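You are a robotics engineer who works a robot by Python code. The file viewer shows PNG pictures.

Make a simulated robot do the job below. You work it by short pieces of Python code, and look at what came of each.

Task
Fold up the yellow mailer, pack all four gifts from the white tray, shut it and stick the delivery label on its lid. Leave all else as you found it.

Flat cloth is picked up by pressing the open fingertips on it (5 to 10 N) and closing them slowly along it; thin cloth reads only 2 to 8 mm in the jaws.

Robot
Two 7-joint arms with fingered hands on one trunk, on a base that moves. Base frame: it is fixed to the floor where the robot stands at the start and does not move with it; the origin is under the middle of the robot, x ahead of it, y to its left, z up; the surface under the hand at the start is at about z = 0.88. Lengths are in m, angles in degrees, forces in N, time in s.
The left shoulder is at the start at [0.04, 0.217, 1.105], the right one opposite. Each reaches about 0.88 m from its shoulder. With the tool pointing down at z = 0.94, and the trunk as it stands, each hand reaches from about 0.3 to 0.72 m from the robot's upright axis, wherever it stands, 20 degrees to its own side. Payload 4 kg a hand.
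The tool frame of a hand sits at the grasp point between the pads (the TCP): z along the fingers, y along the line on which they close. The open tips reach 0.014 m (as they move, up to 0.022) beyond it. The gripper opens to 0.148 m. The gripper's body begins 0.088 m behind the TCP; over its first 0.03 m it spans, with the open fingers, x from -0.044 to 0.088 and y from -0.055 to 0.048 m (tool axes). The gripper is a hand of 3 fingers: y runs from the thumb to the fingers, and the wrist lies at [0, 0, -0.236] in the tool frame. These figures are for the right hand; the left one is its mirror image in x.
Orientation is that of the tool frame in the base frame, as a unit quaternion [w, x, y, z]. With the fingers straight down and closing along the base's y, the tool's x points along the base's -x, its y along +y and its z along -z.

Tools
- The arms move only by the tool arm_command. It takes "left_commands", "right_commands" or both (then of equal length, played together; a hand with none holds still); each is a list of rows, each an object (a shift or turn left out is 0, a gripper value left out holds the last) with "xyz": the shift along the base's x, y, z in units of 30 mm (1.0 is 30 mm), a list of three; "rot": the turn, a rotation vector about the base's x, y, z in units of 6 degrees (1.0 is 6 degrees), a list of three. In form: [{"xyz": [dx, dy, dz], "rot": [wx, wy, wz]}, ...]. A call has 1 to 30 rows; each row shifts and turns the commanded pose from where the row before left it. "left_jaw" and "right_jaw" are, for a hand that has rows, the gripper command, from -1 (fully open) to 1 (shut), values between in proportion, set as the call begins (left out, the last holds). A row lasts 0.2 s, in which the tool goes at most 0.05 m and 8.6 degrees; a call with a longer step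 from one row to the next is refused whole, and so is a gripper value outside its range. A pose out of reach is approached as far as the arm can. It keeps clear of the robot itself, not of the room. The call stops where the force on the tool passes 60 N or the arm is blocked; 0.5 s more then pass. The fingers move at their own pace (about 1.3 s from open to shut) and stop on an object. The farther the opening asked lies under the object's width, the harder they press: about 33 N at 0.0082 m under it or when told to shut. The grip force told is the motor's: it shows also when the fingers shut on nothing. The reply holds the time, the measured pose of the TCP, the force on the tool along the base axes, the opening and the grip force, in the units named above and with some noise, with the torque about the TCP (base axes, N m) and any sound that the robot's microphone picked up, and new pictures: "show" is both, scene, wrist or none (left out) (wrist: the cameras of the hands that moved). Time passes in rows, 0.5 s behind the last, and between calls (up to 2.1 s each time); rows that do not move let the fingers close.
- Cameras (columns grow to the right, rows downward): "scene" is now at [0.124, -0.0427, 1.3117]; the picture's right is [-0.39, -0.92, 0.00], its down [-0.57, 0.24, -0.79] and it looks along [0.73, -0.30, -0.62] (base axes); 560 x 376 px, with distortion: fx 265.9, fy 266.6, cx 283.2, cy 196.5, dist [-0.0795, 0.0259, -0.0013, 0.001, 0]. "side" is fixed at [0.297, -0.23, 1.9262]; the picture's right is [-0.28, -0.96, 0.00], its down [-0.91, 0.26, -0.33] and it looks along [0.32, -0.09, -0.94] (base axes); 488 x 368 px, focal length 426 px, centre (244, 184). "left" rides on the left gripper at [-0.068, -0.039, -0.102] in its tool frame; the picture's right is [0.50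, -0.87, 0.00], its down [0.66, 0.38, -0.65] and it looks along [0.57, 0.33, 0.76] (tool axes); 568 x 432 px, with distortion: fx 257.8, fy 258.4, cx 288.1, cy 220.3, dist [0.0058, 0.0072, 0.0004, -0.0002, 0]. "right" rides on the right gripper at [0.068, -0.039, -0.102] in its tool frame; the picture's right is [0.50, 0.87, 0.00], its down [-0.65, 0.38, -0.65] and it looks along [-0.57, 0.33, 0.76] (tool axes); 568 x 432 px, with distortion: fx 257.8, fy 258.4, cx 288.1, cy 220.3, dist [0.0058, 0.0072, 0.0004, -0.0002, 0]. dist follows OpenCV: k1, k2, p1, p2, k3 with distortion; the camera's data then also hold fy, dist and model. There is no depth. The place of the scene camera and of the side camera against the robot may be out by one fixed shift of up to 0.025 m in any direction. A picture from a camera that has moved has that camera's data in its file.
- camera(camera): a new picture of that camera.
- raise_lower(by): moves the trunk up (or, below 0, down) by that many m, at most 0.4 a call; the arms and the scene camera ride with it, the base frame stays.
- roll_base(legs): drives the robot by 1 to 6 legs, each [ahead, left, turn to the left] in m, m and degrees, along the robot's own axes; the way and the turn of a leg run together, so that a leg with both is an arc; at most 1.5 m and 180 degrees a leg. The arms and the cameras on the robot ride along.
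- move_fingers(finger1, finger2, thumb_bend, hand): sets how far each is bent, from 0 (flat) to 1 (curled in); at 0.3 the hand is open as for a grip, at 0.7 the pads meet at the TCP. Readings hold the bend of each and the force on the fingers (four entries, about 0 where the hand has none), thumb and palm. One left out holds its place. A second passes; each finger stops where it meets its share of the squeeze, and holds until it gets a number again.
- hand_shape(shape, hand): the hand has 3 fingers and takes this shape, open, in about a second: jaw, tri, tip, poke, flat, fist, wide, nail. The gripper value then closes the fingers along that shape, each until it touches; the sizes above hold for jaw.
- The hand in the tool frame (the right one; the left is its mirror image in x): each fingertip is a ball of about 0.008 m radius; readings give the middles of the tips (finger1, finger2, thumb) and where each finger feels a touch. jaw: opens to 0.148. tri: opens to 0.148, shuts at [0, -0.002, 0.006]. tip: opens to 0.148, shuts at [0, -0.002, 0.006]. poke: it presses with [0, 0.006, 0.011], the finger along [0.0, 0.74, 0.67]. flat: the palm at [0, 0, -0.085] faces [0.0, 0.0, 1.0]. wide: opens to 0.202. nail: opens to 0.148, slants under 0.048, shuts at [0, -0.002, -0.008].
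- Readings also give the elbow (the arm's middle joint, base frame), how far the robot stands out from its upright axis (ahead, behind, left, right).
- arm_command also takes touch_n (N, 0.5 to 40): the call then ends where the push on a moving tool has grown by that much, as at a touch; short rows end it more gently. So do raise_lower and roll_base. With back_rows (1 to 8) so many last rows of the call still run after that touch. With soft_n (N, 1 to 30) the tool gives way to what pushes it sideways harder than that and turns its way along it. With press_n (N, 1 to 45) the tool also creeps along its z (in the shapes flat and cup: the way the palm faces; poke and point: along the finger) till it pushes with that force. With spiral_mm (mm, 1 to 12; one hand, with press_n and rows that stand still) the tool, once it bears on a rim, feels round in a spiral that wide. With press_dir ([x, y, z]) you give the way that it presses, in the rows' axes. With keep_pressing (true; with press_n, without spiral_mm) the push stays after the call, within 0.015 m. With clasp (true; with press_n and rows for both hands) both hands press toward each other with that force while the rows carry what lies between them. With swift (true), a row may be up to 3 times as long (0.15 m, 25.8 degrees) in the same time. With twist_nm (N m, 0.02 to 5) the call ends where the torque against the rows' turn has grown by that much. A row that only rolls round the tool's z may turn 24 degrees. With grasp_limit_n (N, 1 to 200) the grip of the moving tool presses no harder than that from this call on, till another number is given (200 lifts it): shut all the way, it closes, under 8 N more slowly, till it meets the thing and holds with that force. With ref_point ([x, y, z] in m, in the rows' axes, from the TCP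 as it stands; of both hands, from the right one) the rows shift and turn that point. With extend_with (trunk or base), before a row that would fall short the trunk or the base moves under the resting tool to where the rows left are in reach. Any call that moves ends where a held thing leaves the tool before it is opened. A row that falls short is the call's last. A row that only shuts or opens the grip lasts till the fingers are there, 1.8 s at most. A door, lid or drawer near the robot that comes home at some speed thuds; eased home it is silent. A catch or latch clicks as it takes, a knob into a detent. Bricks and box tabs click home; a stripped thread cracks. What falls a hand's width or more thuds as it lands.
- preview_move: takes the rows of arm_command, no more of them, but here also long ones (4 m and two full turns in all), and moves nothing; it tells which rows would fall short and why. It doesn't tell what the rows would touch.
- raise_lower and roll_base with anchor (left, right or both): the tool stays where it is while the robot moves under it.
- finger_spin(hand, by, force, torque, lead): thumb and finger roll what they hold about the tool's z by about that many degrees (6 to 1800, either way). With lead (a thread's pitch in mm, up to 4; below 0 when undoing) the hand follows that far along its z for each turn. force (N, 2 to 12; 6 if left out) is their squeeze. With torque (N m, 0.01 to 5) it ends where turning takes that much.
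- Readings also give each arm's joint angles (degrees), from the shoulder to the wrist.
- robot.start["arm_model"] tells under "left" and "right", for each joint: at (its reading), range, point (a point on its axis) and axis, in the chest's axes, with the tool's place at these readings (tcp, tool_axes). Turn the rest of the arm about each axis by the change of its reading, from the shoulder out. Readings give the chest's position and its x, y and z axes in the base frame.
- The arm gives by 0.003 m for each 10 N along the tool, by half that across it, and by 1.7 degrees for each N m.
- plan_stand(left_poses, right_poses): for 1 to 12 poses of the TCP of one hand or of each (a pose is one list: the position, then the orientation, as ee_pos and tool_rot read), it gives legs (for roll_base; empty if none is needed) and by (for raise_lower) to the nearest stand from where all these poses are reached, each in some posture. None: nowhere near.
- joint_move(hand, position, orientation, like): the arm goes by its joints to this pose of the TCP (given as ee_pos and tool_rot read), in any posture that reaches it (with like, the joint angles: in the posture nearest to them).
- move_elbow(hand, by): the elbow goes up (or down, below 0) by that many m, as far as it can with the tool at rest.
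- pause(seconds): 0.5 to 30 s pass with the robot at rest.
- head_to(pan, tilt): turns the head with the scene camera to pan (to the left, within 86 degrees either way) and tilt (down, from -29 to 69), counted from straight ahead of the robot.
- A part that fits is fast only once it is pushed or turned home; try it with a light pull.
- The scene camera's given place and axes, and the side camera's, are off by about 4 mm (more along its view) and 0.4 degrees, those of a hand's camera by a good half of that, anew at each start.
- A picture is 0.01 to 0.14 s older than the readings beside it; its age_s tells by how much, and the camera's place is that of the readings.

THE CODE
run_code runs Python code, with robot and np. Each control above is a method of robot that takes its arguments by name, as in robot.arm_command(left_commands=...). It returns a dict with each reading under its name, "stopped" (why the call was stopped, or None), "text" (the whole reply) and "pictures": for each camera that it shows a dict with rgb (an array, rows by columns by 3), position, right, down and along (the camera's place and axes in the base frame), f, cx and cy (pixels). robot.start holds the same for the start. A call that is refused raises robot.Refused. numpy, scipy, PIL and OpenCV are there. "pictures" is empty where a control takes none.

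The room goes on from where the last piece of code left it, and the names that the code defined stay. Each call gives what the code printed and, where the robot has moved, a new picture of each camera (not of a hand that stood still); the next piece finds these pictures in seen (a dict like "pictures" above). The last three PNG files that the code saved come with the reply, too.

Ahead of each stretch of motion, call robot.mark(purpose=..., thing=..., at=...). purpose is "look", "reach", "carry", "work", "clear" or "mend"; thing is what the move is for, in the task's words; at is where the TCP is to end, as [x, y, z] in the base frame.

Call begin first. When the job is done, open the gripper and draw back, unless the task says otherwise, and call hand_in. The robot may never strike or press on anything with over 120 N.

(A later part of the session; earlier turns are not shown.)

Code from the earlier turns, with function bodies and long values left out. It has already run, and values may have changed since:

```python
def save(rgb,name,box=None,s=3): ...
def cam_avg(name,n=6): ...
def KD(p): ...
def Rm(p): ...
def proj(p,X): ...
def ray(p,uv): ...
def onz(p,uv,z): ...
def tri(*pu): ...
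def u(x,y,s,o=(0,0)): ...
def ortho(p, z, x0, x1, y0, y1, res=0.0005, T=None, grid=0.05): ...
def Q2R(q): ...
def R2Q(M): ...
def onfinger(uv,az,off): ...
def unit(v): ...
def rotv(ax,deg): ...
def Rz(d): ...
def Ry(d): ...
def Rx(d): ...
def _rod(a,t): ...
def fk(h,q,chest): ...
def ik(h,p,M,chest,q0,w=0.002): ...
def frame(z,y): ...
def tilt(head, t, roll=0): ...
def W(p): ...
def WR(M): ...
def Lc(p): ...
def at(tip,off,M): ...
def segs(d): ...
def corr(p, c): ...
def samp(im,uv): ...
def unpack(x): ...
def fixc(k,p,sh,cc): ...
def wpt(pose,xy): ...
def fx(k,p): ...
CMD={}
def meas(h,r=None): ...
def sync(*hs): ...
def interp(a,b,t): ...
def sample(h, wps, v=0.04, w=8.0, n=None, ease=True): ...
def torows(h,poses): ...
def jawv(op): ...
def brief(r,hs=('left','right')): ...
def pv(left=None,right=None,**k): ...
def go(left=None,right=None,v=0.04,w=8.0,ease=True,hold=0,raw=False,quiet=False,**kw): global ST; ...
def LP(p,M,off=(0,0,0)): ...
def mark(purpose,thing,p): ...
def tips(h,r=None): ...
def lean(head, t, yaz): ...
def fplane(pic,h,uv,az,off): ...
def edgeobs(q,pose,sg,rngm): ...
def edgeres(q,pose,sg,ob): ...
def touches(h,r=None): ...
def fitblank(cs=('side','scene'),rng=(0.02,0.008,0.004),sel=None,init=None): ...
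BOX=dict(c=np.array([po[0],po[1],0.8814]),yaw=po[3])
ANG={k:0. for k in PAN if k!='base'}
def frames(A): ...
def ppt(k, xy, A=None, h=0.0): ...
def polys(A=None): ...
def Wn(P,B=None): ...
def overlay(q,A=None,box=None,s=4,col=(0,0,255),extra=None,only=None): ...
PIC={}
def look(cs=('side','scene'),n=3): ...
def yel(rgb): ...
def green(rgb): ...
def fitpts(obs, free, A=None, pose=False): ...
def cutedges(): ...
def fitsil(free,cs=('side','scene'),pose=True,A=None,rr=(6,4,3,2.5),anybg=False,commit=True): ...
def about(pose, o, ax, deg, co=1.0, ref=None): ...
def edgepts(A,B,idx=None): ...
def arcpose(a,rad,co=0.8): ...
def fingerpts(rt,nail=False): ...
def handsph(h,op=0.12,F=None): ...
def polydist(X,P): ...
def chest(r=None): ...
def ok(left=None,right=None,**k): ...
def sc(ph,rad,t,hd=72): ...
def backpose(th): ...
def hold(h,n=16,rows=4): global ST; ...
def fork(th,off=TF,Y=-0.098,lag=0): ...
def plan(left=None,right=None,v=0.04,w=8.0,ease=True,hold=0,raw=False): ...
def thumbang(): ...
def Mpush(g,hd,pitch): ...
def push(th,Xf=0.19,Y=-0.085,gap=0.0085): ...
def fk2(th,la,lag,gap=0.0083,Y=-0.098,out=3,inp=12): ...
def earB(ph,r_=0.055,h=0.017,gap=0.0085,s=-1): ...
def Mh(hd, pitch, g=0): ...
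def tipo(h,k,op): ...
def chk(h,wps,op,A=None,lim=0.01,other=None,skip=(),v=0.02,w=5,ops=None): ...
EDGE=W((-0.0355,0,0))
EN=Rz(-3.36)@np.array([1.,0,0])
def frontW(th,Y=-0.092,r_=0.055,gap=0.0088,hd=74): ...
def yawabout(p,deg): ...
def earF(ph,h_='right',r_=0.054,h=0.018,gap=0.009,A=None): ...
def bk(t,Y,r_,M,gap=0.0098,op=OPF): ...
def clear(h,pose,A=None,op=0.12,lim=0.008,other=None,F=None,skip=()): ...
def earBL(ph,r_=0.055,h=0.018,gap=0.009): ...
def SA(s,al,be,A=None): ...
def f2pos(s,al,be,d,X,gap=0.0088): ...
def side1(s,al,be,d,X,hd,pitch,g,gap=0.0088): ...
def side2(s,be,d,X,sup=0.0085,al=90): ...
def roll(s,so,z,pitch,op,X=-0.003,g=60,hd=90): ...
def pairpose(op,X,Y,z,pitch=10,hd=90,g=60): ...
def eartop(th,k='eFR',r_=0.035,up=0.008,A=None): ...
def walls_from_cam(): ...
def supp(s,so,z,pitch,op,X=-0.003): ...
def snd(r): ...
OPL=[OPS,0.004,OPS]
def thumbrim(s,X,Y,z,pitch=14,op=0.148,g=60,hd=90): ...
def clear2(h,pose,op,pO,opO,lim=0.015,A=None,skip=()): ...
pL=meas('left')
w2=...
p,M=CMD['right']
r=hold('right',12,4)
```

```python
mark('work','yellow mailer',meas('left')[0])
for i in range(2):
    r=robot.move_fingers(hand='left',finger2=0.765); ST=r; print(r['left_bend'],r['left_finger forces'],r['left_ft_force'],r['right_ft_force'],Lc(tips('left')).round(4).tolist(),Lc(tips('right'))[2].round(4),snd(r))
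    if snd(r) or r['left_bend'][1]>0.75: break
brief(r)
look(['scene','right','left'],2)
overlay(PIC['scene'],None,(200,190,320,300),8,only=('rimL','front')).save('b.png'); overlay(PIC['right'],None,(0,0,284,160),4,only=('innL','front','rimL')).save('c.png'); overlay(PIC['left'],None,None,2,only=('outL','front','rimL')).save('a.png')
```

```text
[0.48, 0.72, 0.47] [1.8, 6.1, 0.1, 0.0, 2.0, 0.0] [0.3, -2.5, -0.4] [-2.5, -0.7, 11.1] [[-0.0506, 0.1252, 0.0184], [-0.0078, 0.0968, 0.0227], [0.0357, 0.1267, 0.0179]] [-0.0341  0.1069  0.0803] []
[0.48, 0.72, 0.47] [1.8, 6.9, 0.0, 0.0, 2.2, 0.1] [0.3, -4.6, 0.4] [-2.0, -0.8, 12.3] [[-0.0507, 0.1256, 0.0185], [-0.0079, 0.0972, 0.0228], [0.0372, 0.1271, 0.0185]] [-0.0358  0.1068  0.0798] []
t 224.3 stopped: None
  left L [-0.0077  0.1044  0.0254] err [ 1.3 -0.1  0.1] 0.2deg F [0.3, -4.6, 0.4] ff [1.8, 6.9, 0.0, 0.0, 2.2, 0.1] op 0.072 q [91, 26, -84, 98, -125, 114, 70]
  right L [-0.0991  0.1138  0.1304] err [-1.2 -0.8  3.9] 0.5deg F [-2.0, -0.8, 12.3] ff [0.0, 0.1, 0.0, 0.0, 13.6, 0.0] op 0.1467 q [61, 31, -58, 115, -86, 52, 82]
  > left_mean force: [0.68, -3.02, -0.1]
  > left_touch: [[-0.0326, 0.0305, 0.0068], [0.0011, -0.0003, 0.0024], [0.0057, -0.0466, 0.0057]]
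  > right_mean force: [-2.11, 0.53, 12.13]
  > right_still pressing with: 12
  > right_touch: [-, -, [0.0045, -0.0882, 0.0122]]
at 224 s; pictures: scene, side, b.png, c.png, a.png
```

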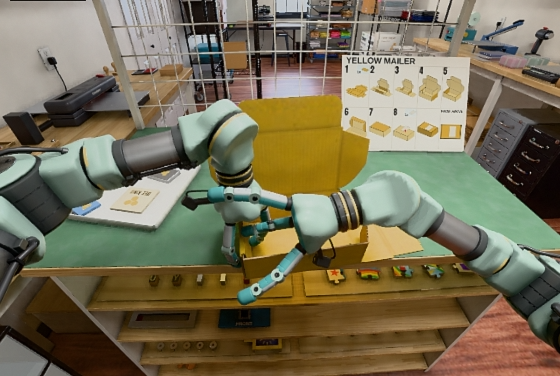

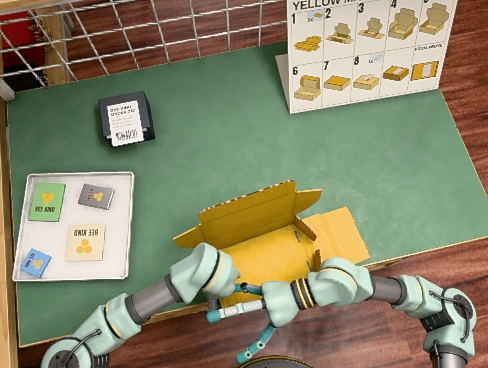

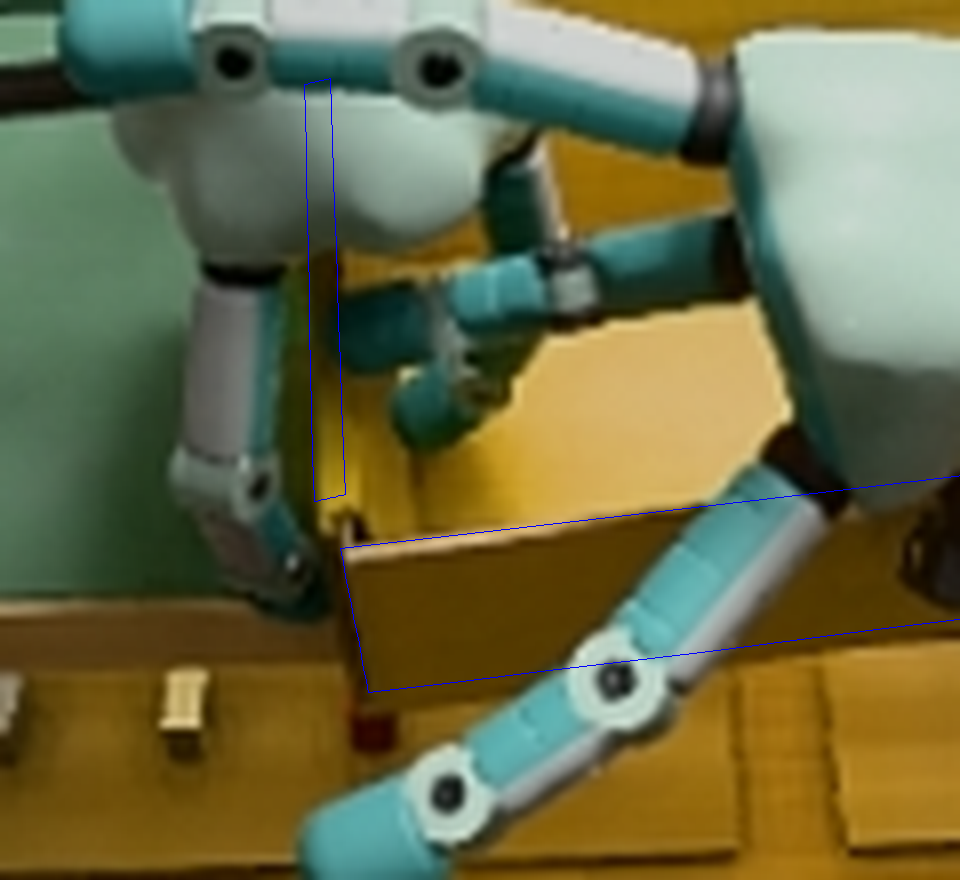

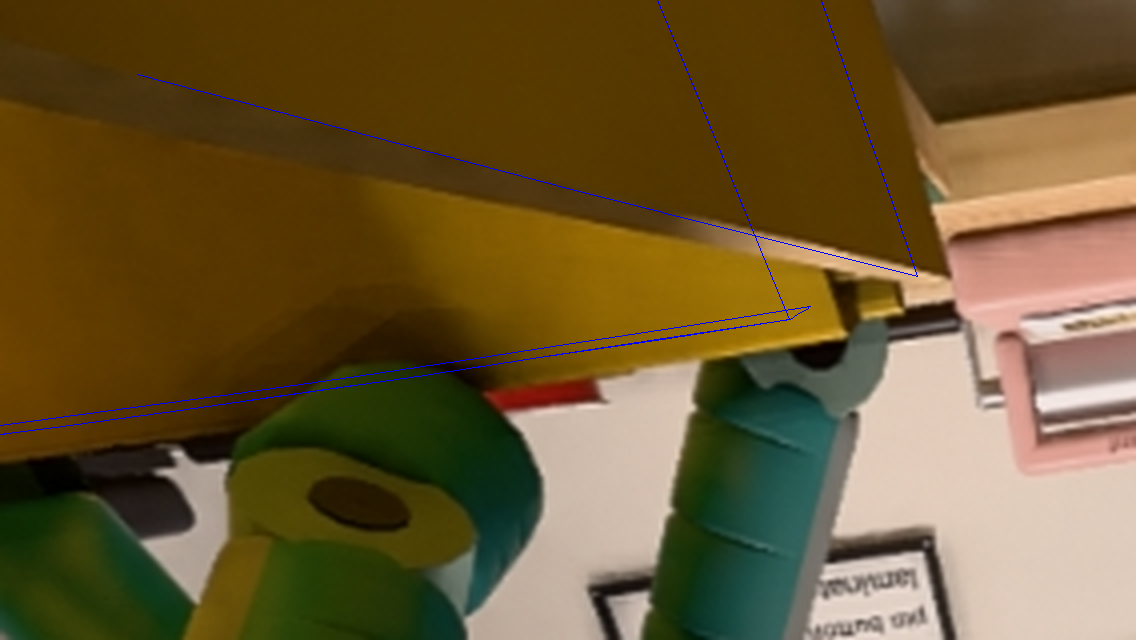

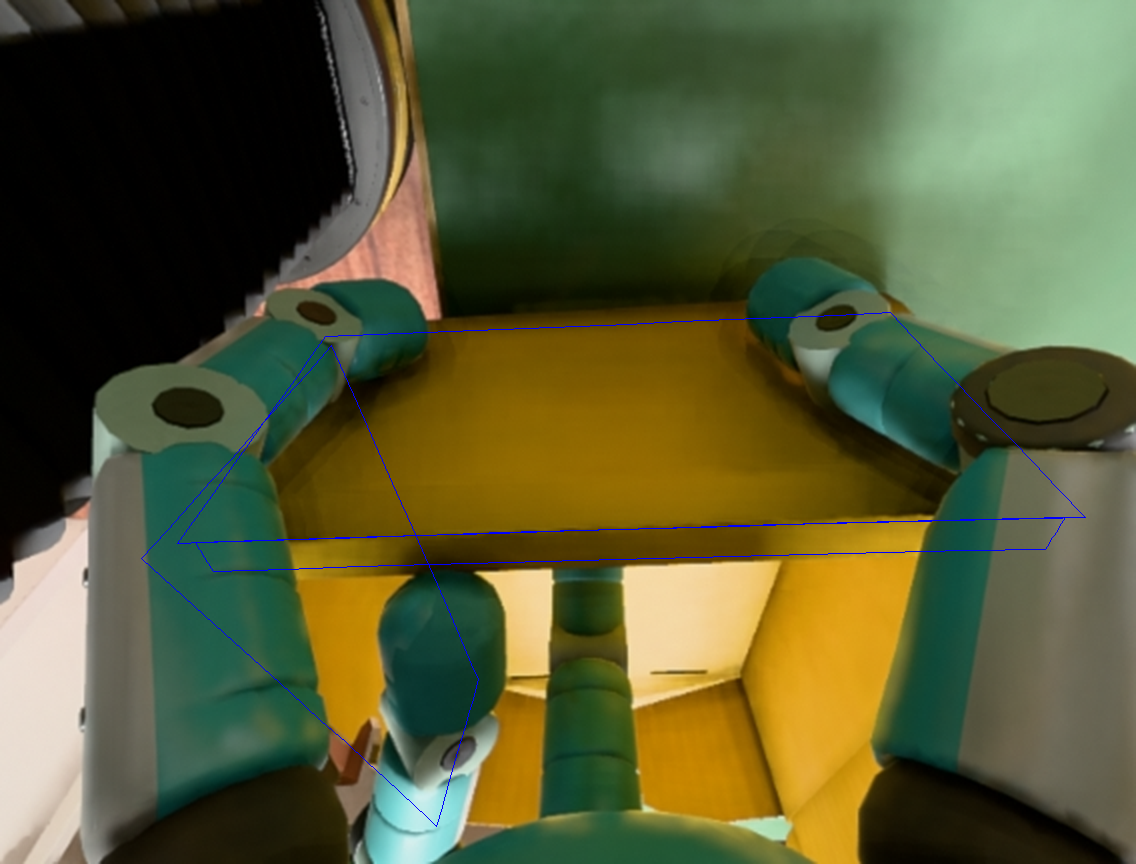

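```python
mark('work','yellow mailer',meas('right')[0])
r=hold('right',5,4); print(r['left_bend'],r['left_finger forces'],snd(r))
for i in range(2):
    if snd(r) or r['left_bend'][1]>0.755: break
    r=robot.move_fingers(hand='left',finger2=0.80); ST=r; print(r['left_bend'],r['left_finger forces'],r['left_ft_force'],r['right_ft_force'],Lc(tips('left')).round(4).tolist(),Lc(tips('right'))[2].round(4),snd(r))
brief(r)
look(['scene','right','left'],2)
overlay(PIC['scene'],None,(200,190,320,300),8,only=('rimL','front')).save('b.png'); overlay(PIC['right'],None,(0,0,284,160),4,only=('innL','front','rimL')).save('c.png'); overlay(PIC['left'],None,None,2,only=('outL','front','rimL')).save('a.png')
```

```text
t 225.4 stopped: None
  right L [-0.0998  0.1144  0.1336] err [0. 0. 0.] 0.0deg F [-3.3, 1.1, 7.2] ff [0.1, 0.0, 0.0, 0.0, 8.4, 0.0] op 0.1475 q [62, 31, -58, 115, -86, 52, 82]
  > left_mean force: [0.98, -3.01, -0.01]
  > left_touch: [[-0.033, 0.0309, 0.0068], [0.0, 0.0003, 0.0016], [0.0066, -0.0468, 0.0056]]
  > right_mean force: [-2.01, 0.62, 9.7]
  > right_still pressing with: 5
  > right_touch: [-, -, [0.0047, -0.091, 0.0118]]
  > right joints allow a turn about the tool's z of: [90.0, -250.0]
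[0.48, 0.72, 0.47] [1.6, 5.7, 0.0, 0.1, 1.8, 0.0] []
[0.49, 0.74, 0.47] [2.3, 5.1, 0.1, 0.0, 2.6, 0.0] [1.5, -0.3, -0.5] [-0.7, -0.4, 4.4] [[-0.0522, 0.1265, 0.0186], [-0.0086, 0.1055, 0.0271], [0.0346, 0.1288, 0.02]] [-0.0338  0.1089  0.0815] []
[0.49, 0.75, 0.47] [2.8, 6.6, 0.0, 0.0, 3.3, 0.1] [0.2, -0.6, 0.2] [0.0, 1.1, 3.8] [[-0.051, 0.1251, 0.0187], [-0.0088, 0.1048, 0.0289], [0.0357, 0.1271, 0.0191]] [-0.0338  0.1082  0.0824] []
t 228.4 stopped: None
  left L [-0.0081  0.1051  0.0266] err [0.8 0.6 1.3] 0.2deg F [0.2, -0.6, 0.2] ff [2.8, 6.6, 0.0, 0.0, 3.3, 0.1] op 0.0718 q [91, 26, -84, 98, -125, 114, 70]
  right L [-0.098   0.1158  0.1329] err [1.8 1.5 1.2] 0.5deg F [0.0, 1.1, 3.8] ff [0.0, 0.0, 0.1, 0.1, 4.5, 0.0] op 0.1464 q [62, 31, -58, 115, -86, 52, 83]
  > left_mean force: [0.39, -0.17, 0.18]
  > left_touch: [[-0.0327, 0.0315, 0.0073], [-0.0049, -0.0023, -0.0028], [0.0045, -0.0474, 0.0061]]
  > right_mean force: [-0.37, 0.64, 4.12]
  > right_still pressing with: 5
  > right_touch: [-, -, [0.005, -0.0892, 0.012]]
at 228 s; pictures: scene, side, b.png, c.png, a.png
```

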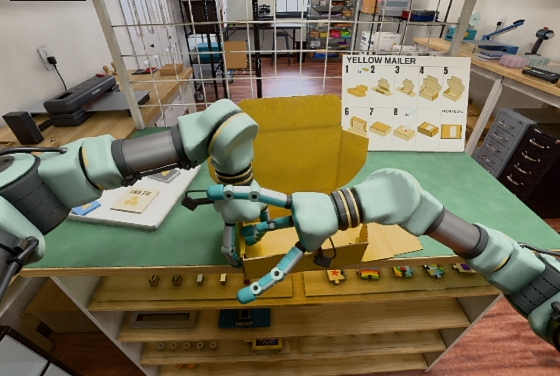

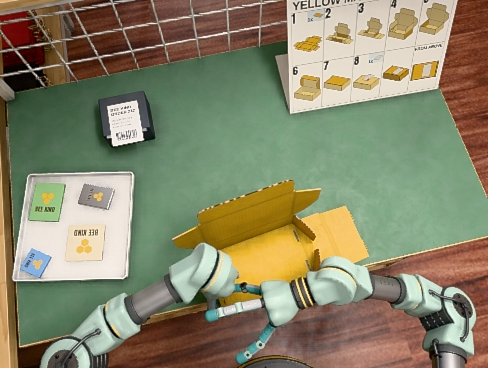

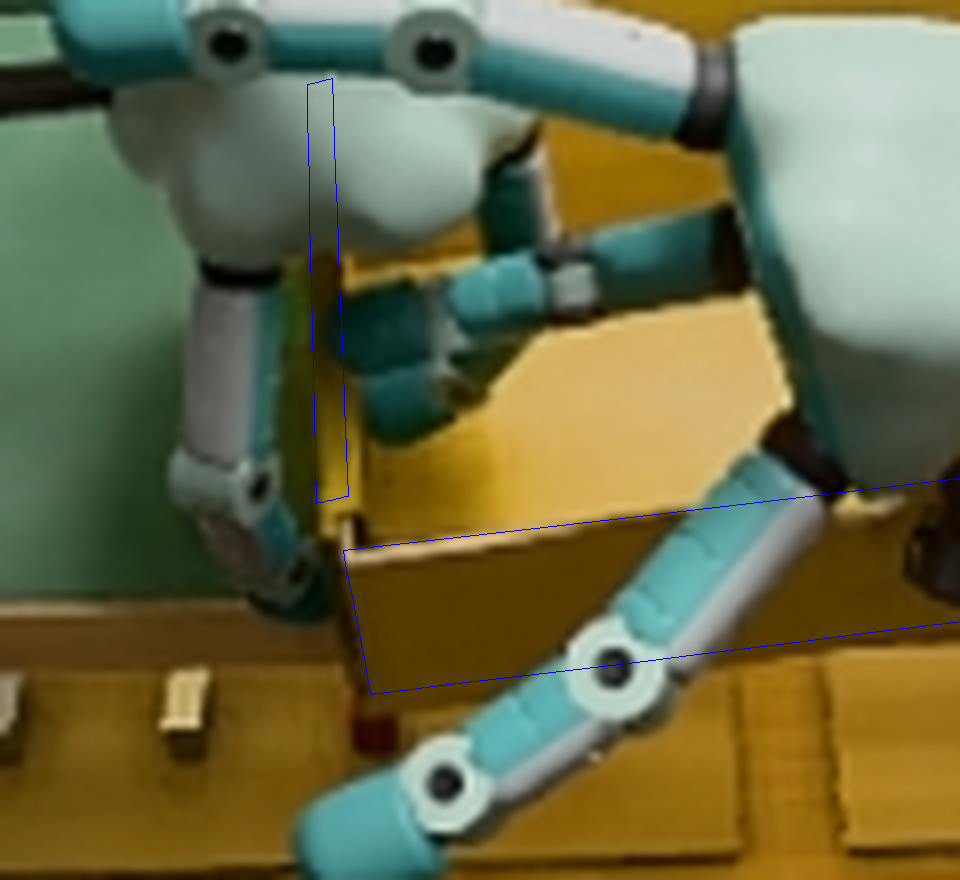

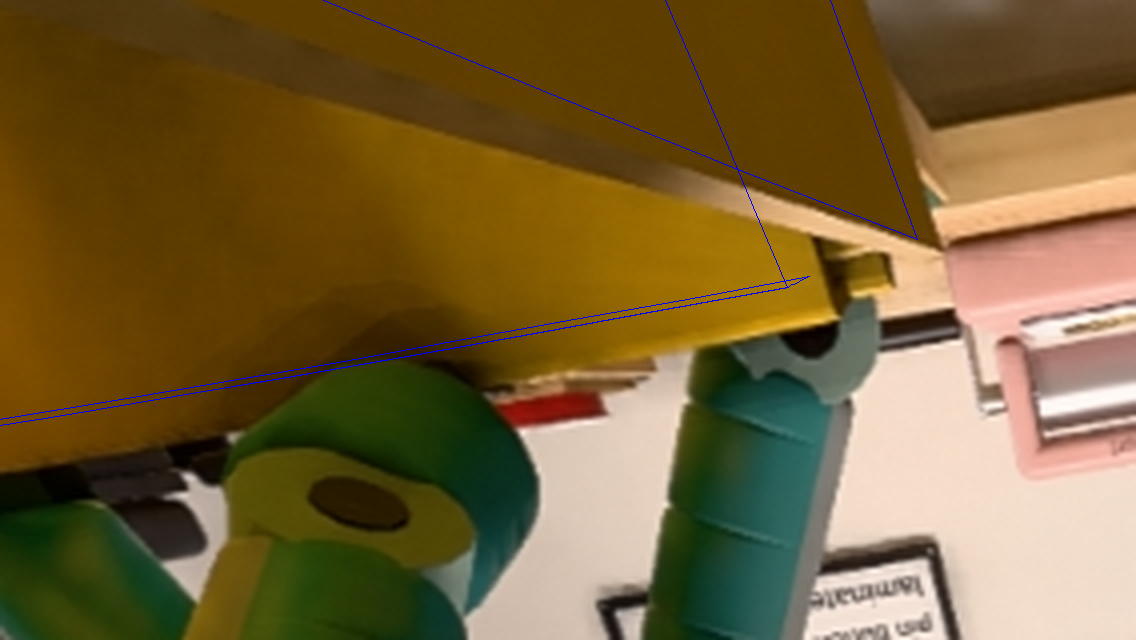

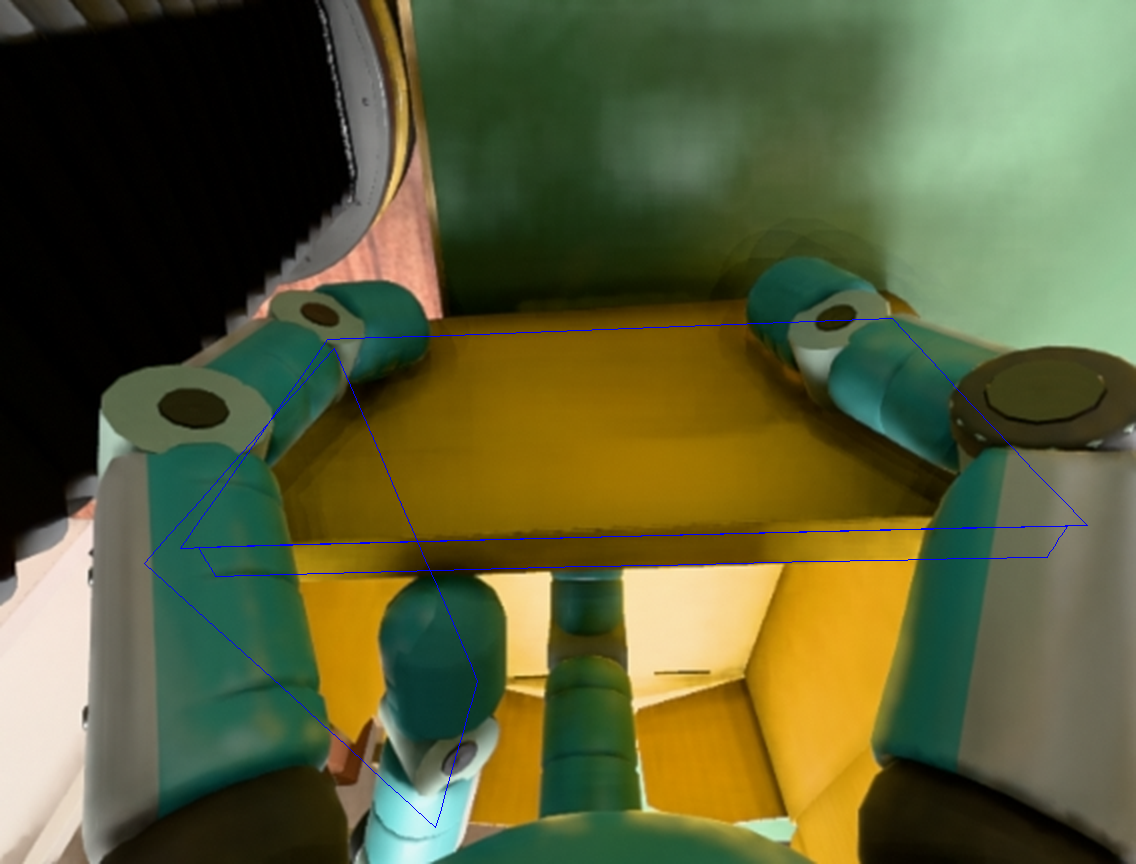

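```python
mark('work','yellow mailer',meas('right')[0]-[0,0,0.004])
r=hold('right',25,6); print(r['left_bend'],r['left_finger forces'],r['left_ft_force'],Lc(tips('right'))[2].round(4),touches('right'),snd(r))
look(['scene','right','left'],2)
overlay(PIC['scene'],None,(200,190,320,300),8,only=('rimL','front')).save('b.png'); overlay(PIC['right'],None,(0,0,284,160),4,only=('innL','front','rimL')).save('c.png'); overlay(PIC['left'],None,None,2,only=('outL','front','rimL')).save('a.png')
```

```text
t 229.8 stopped: None
  right L [-0.0967  0.1141  0.125 ] err [0. 0. 0.] 0.0deg F [1.9, -1.5, 21.5] ff [0.0, 0.1, 0.0, 0.0, 23.8, 0.1] op 0.1458 q [61, 31, -58, 115, -87, 51, 80]
  > left_mean force: [0.43, 0.55, -0.03]
  > left_touch: [[-0.0333, 0.0302, 0.0064], [-0.0052, -0.0031, -0.0027], [0.0057, -0.0469, 0.0059]]
  > right_mean force: [1.59, -1.12, 13.98]
  > right_still pressing with: 25
  > right_touch: [-, -, [0.0038, -0.0831, 0.0142]]
  > right joints allow a turn about the tool's z of: [90.0, -250.0]
  > heard: click, click
[0.49, 0.76, 0.47] [3.1, 5.7, 0.0, 0.0, 3.2, 0.0] [0.6, 0.5, 0.9] [-0.0351  0.1088  0.0787] [(2, [-0.0321, 0.1143, 0.0708], [0.0034, -0.0062, 0.0073])] ['heard: click, click']
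at 230 s; pictures: scene, right, side, b.png, c.png, a.png
```

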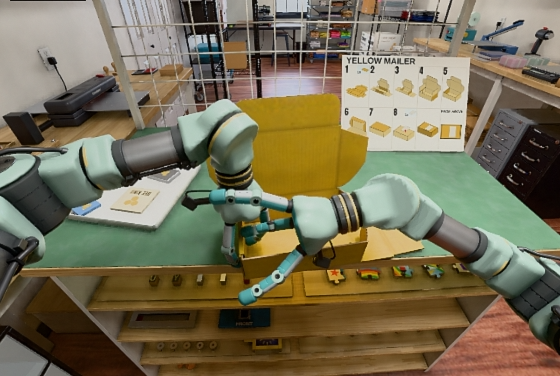

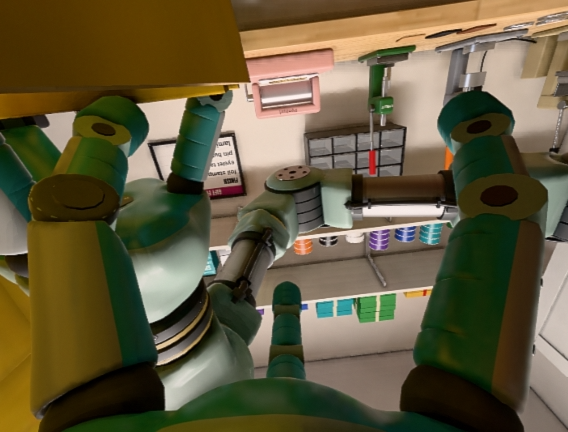

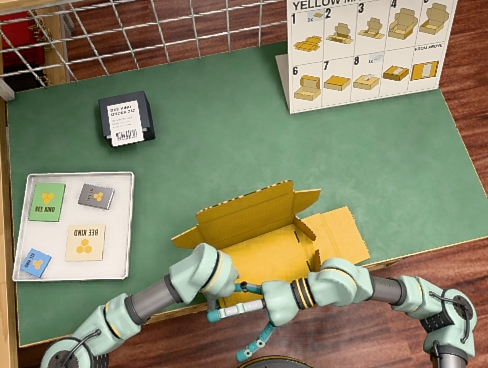

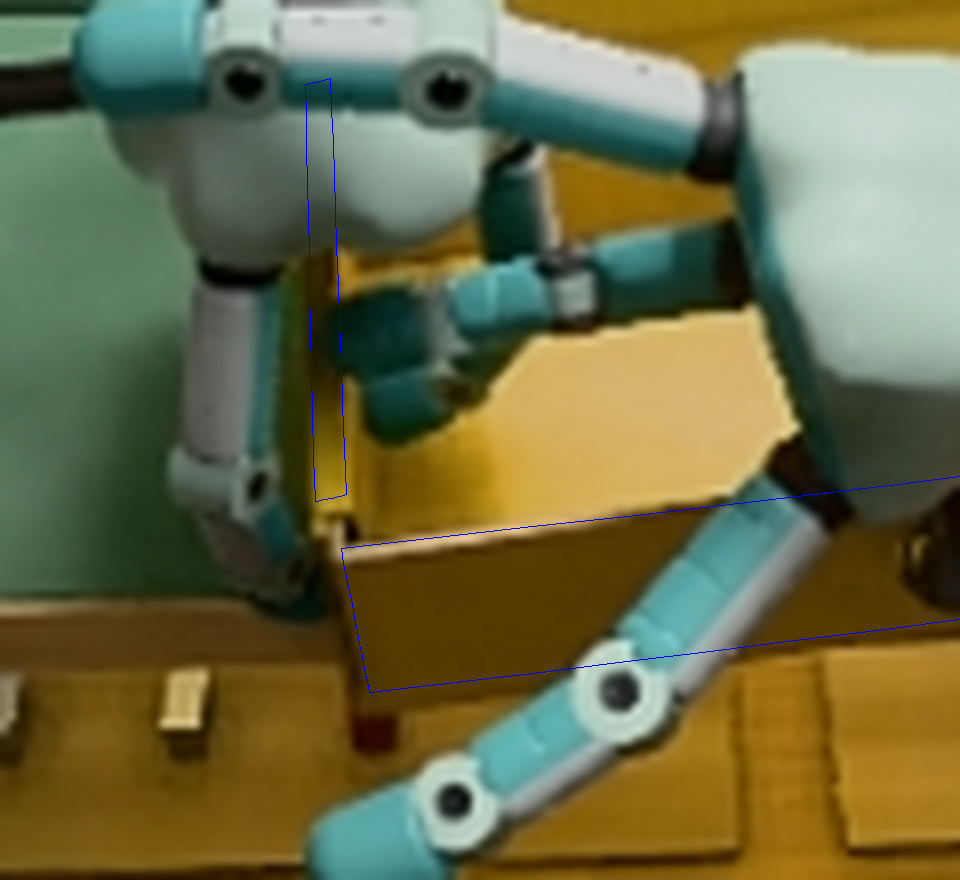

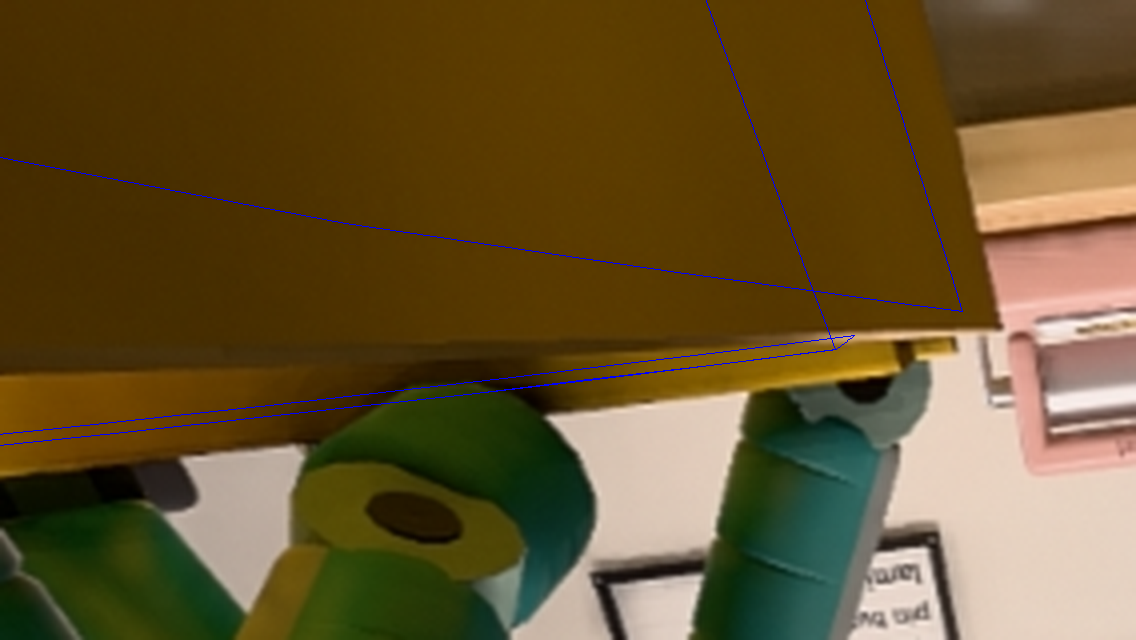

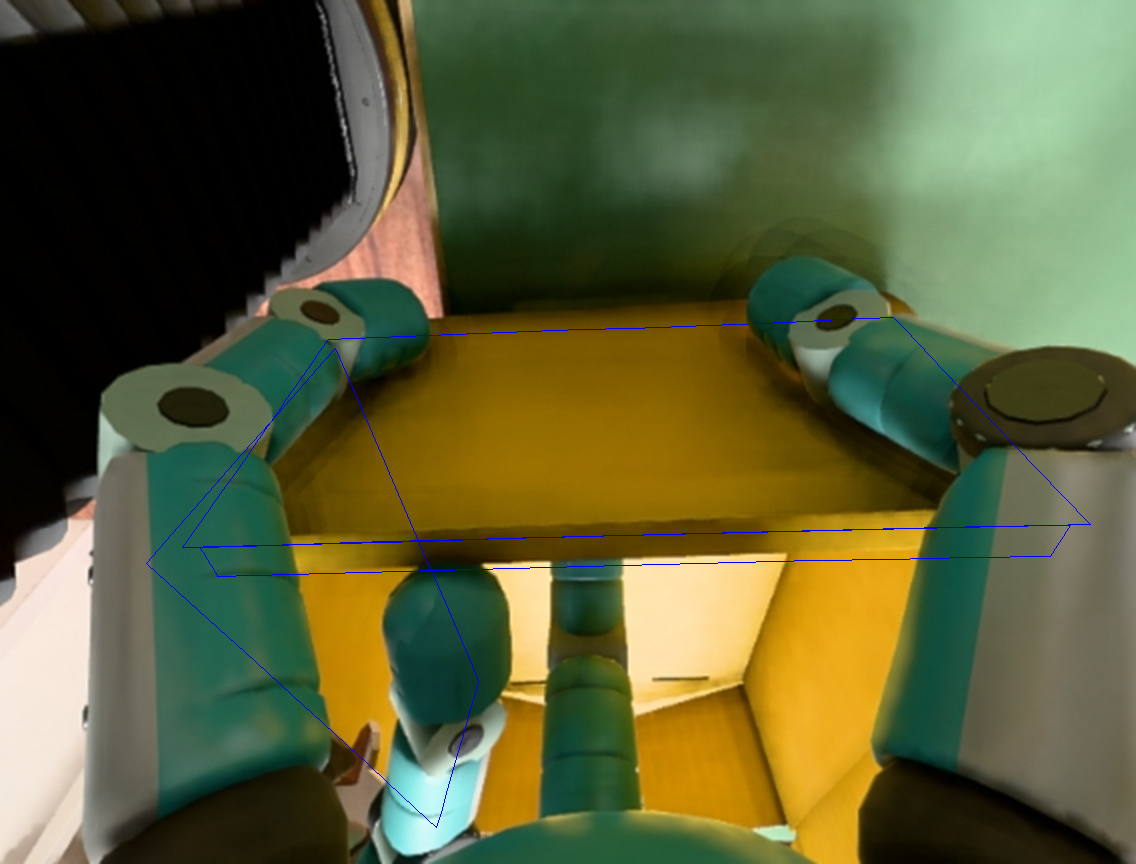

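```python
ANG.update(SA(1,89,180)); ANG.update(front=80)
look(['side','scene'],2); fitsil(['back','lid','dustR','dustL'])
tr=lambda X,Y,z: thumbrim(1,X,Y,z,g=50)
w1=[tr(-0.04,0.10,0.094),tr(-0.08,0.088,0.094),tr(-0.106,0.085,0.08),tr(-0.104,0.085,0.056)]
w2=[tr(-0.094,0.085,0.052),tr(-0.086,0.085,0.052),tr(-0.081,0.085,0.052),tr(-0.079,0.085,0.052)]
pL=meas('left'); print([clear2('right',p_,0.148,pL,OPL,0.008) for p_ in w1+w2[-1:]])
ok(right=w1+w2,v=0.025)
mark('reach','yellow mailer',w1[-1][0])
r=go(right=w1,v=0.025); e=meas('right')[0]-CMD['right'][0]; sync('right')
mark('work','yellow mailer',w2[-1][0])
r=go(right=w2,raw=True); print(Lc(tips('right'))[2].round(4),touches('right'))
ANG.update(front=89); look(['side','scene','left'],2); fitsil(['back','lid','dustR','dustL'])
overlay(PIC['side'],None,(160,190,400,345),5).save('a.png');overlay(PIC['scene'],None,(190,150,430,310),5).save('b.png')
```

```text
{'back': '85.5±1.0', 'lid': '-2.2±1.3', 'dustR': '7.8±1.3', 'dustL': '1.8±1.4', 'dx': '-1.8±0.7', 'dy': '3.8±0.3', 'dyaw': '1.1±0.1'} [('side', 151), ('scene', 71)] rms 0.80
[{'thT-other f1p': 12}, {'thT-other f1p': 40}, {'thT-other f1m': 58}, {'thT-other f1m': 56}, {'thp-front': 6, 'thm-front': -10, 'thd-front': -8, 'thT-front': -5, 'thT-other f1m': 39}]
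preview 8 rows: every row is in reach
right fingertips at the last pose, as now bent (base frame): [[0.212, -0.216, 0.96], [0.308, -0.183, 1.06], [0.347, -0.212, 0.931]]
t 231.6 stopped: None
  left L [-0.0048  0.1015  0.0261] err [0.5 0.7 0.8] 0.3deg F [0.6, 0.0, 0.1] ff [3.3, 6.8, 0.0, 0.0, 3.2, 0.1] op 0.0719 q [91, 26, -84, 98, -125, 114, 70]
  right L [-0.1696  0.0929  0.1077] err [-2.8  0.8 -0.9] 3.6deg F [-0.5, 0.3, 0.9] ff [0.1, 0.1, 0.0, 0.1, 0.0, 0.1] op 0.1476 q [56, 38, -58, 128, -88, 49, 91]
  > left_touch: [[-0.0324, 0.0311, 0.0063], [-0.0061, -0.0026, -0.0028], [0.0047, -0.0474, 0.0065]]
  > right joints allow a turn about the tool's z of: [80.0, -260.0]
t 233.0 stopped: None
  left L [-0.0027  0.1012  0.0261] err [2.6 0.6 0.8] 0.3deg F [5.3, 1.3, 0.0] ff [3.2, 6.5, 0.0, 0.1, 4.3, 0.0] op 0.0722 q [91, 26, -84, 98, -125, 114, 70]
  right L [-0.1424  0.0915  0.1031] err [-0.6 -0.4 -1.5] 0.5deg F [-5.0, -1.9, 0.5] ff [0.0, 0.0, 0.0, 0.1, 4.8, 0.0] op 0.1468 q [56, 37, -58, 124, -86, 50, 84]
  > left_touch: [[-0.0328, 0.0293, 0.0065], [-0.005, -0.0039, -0.0031], [0.0058, -0.0493, 0.0059]]
  > right_touch: [-, -, [-0.0045, -0.0875, 0.0051]]
  > right joints allow a turn about the tool's z of: [90.0, -250.0]
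[-0.0819  0.0855  0.0509] [(2, [-0.0729, 0.0833, 0.0502], [-0.0049, -0.0076, -0.0019])]
{'back': '86.1±0.7', 'lid': '-4.3±0.8', 'dustR': '5.5±0.9', 'dustL': '1.6±1.3', 'dx': '5.5±0.7', 'dy': '-0.9±0.3', 'dyaw': '0.4±0.2'} [('side', 168), ('scene', 67)] rms 0.48
at 233 s; pictures: scene, right, side, a.png, b.png
```

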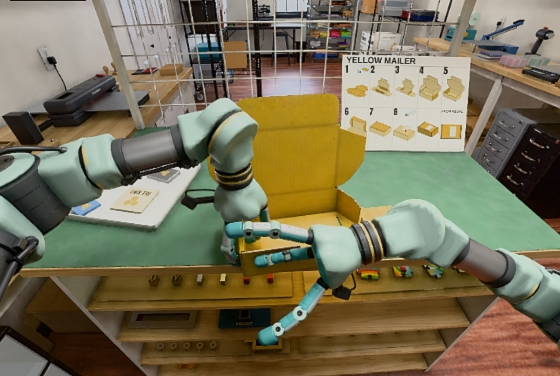

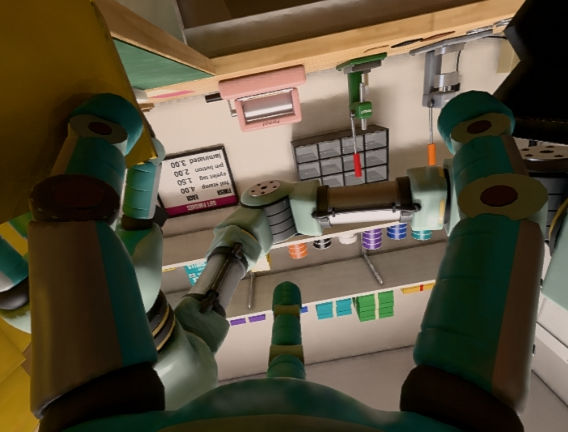

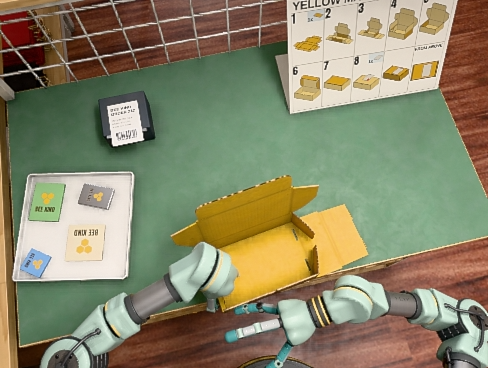

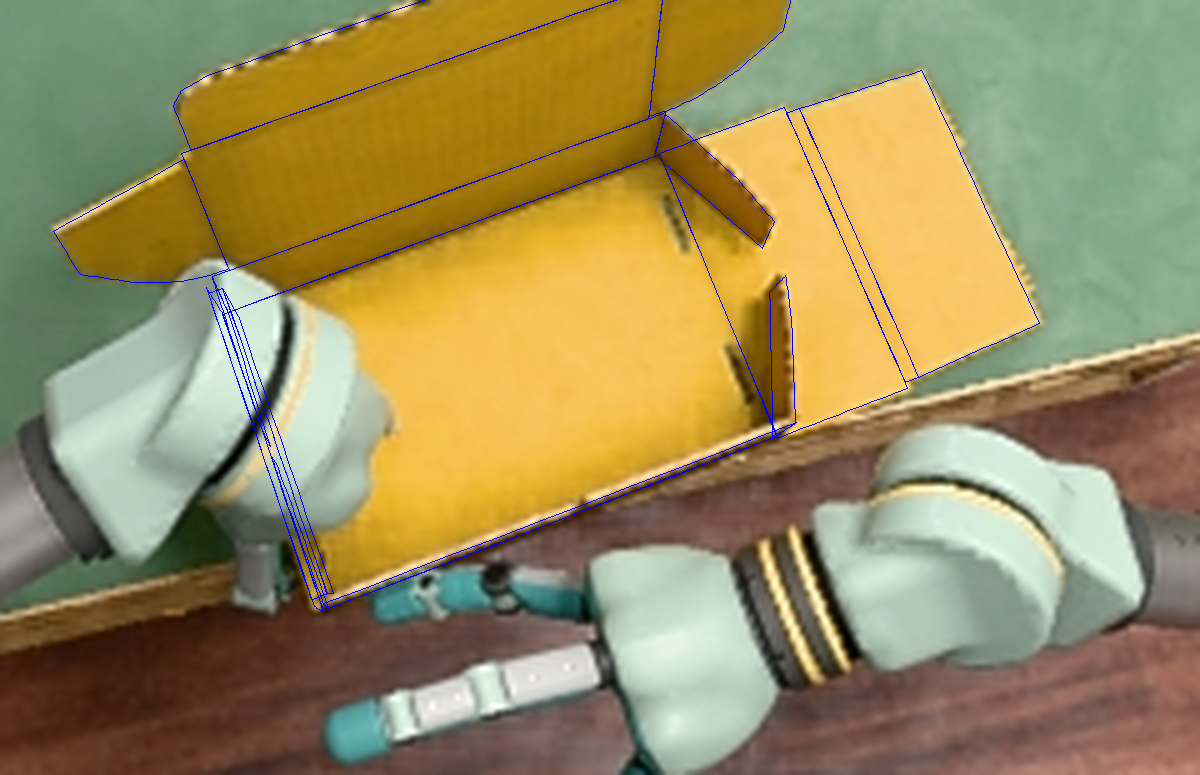

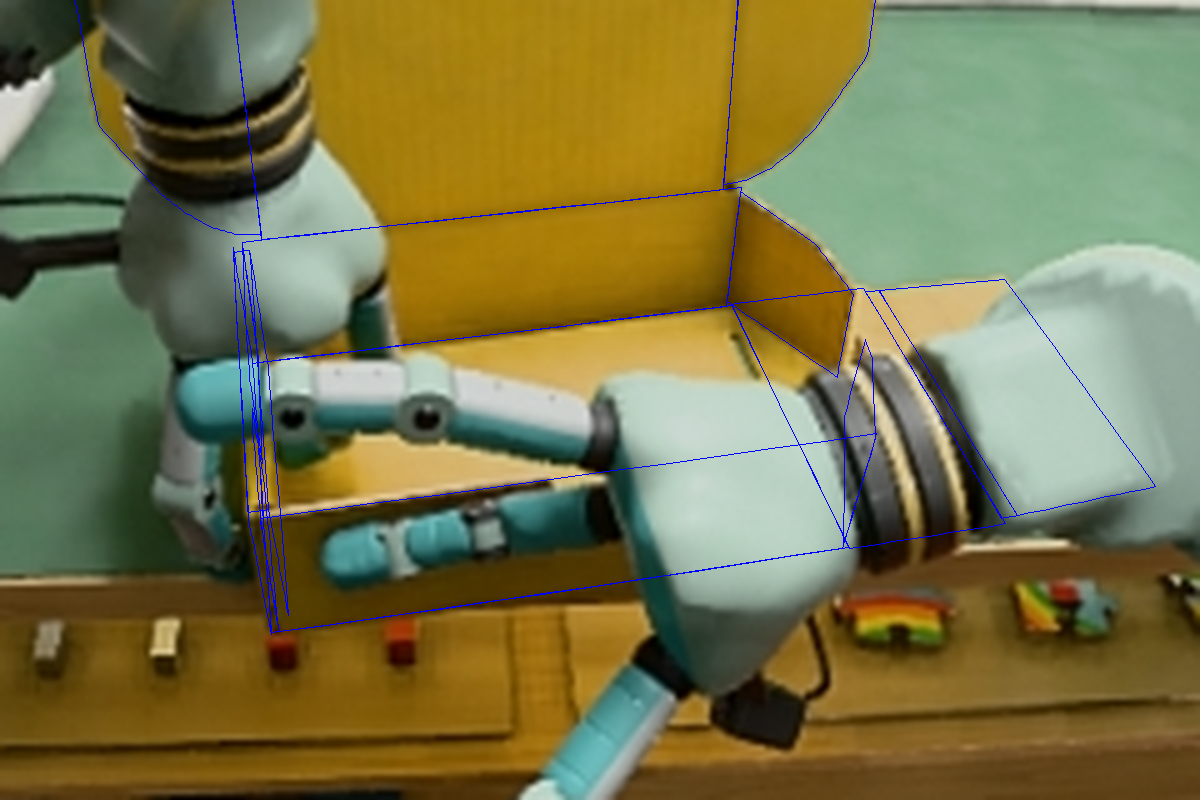

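```python
ANG.update(front=89.5)
def edgeX(Y,B=None):
    B=B or BOX; Rm=Rz(B['yaw']); n=EN@Rm; return ((EDGE-B['c'])@EN-n[1]*Y)/n[0]
print(BOX,edgeX(0.115),edgeX(-0.24))
OPS=0.064; RS=OPS/2+0.008
piv=W((-0.008,0.115,0)); sh=Rz(-3.36)@[-0.004,0,0]
B0=dict(BOX); B1=dict(c=piv+Rz(-8.5)@(BOX['c']-piv)+sh,yaw=BOX['yaw']-8.5); print(edgeX(0.115,B1),edgeX(-0.24,B1))
pl,Ml=CMD['left']
wL=[(pl,Ml),(piv+Rz(-10)@(pl-piv)+sh,Rz(-10)@Ml)]
w0=[thumbrim(1,-0.105,0.07,0.056,g=50)]
BOX.update(B1); dX=WR(np.eye(3))@[1,0,0]
st=side1(-1,0,0,0.046,-0.052,68,5,15,gap=0.024)
wR=w0+[LP((-0.165,-0.08,0.07),Mh(82,12,36)),LP((-0.145,-0.21,0.0),Mh(73,8,20)),(st[0]-0.04*dX+[0,0,0.004],st[1])]
psR=sample('right',wR,v=0.035,w=8); n=len(psR)
psL=[interp(wL[0],wL[1],np.clip((i-1)/(n-4),0,1)) for i in range(n)]
for i,p_ in enumerate(psR):
    f=np.clip((i-1)/(n-4),0,1); BOX.update(c=B0['c']+(B1['c']-B0['c'])*f,yaw=B0['yaw']-8.5*f); print(clear('right',p_,None,max(OPS,0.148-0.022*i),0.012),end=' ')
BOX.update(B1)
print(clear('left',psL[-1],None,OPL,0.012,skip=('innL','outL','rimL','eFL','eBL')))
ok(left=psL,right=psR,raw=True)
```

```text
{'c': array([ 0.4458, -0.2944,  0.88  ]), 'yaw': np.float64(4.022067163850757)} -0.040190222478762826 -0.08618369236634534
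-0.0359287275155079 -0.029001227260294766
{} {} {} {} {} {} {} {} {} {} {} {} {'f2T-base': 10, 'thT-base': 10, 'thT-table': 10}
preview 12 rows: every row is in reach
left fingertips at the last pose, as now bent (base frame): [[0.384, -0.166, 0.898], [0.425, -0.191, 0.909], [0.471, -0.175, 0.899]]
right fingertips at the last pose, as now bent (base frame): [[0.219, -0.476, 0.854], [0.343, -0.534, 0.891], [0.305, -0.528, 0.756]]
at 233 s; pictures: scene, side
```

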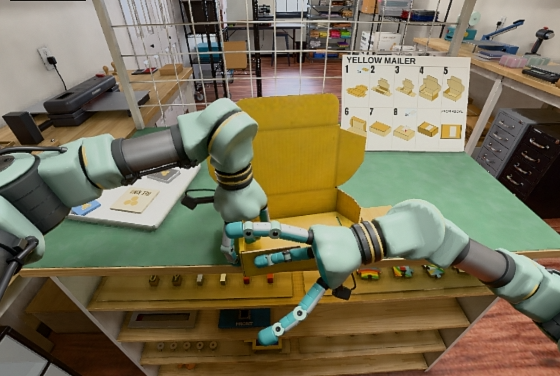

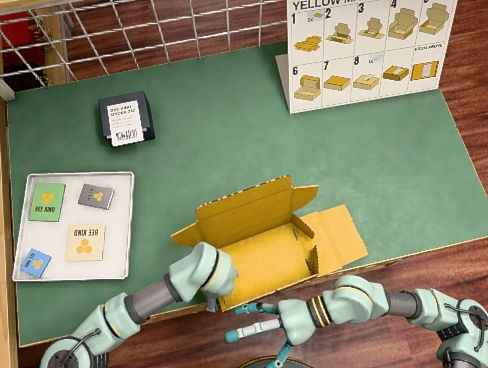

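```python
mark('work','yellow mailer',psL[-1][0])
r=go(left=psL,right=psR,raw=True,right_jaw=jawv(OPS)); print(Lc(tips('left')).round(4),Lc(tips('right')).round(4))
look(['side','scene'],3); fitsil(['back','lid','dustR','dustL'],rr=(9,6,4,3,2.5)); print(BOX,edgeX(0.115),edgeX(-0.24))
overlay(PIC['side'],None,(160,190,400,345),5).save('a.png');overlay(PIC['scene'],None,(200,150,440,310),5).save('b.png')
```

```text
t 236.2 stopped: None
  left L [-0.0107  0.1027  0.0271] err [-0.1  0.6  1.8] 0.3deg F [0.5, -0.1, -1.1] ff [3.7, 7.2, 0.0, 0.1, 3.6, 0.0] op 0.0722 q [92, 27, -85, 99, -124, 113, 62]
  right L [-0.12   -0.2337 -0.0465] err [ 1.4 -0.6 -0. ] 0.3deg F [0.6, 0.3, 0.5] ff [0.1, 0.0, 0.0, 0.1, 0.0, 0.0] op 0.064 q [-5, 68, -23, 106, -32, 53, 40]
  > left_touch: [[-0.0346, 0.0307, 0.0072], [-0.0068, -0.0032, -0.0025], [0.0047, -0.0462, 0.0058]]
  > left joints allow a turn about the tool's z of: [240.0, -130.0]
  > right joints allow a turn about the tool's z of: [150.0, -230.0]
[[-0.0522  0.1257  0.0191]
 [-0.0102  0.1037  0.0302]
 [ 0.0345  0.1233  0.0197]] [[-0.1526 -0.2124 -0.0366]
 [-0.0916 -0.2354 -0.0189]
 [-0.1097 -0.2359 -0.0858]]
{'back': '87.2±0.7', 'lid': '-4.5±0.9', 'dustR': '4.6±1.0', 'dustL': '3.7±1.4', 'dx': '-6.4±0.7', 'dy': '0.1±0.2', 'dyaw': '-2.8±0.2'} [('side', 144), ('scene', 94)] rms 0.64
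{'c': array([ 0.4184, -0.2952,  0.88  ]), 'yaw': np.float64(-7.303207326813334)} -0.035311088505962034 -0.010840649290365061
at 236 s; pictures: scene, right, left, side, a.png, b.png
```

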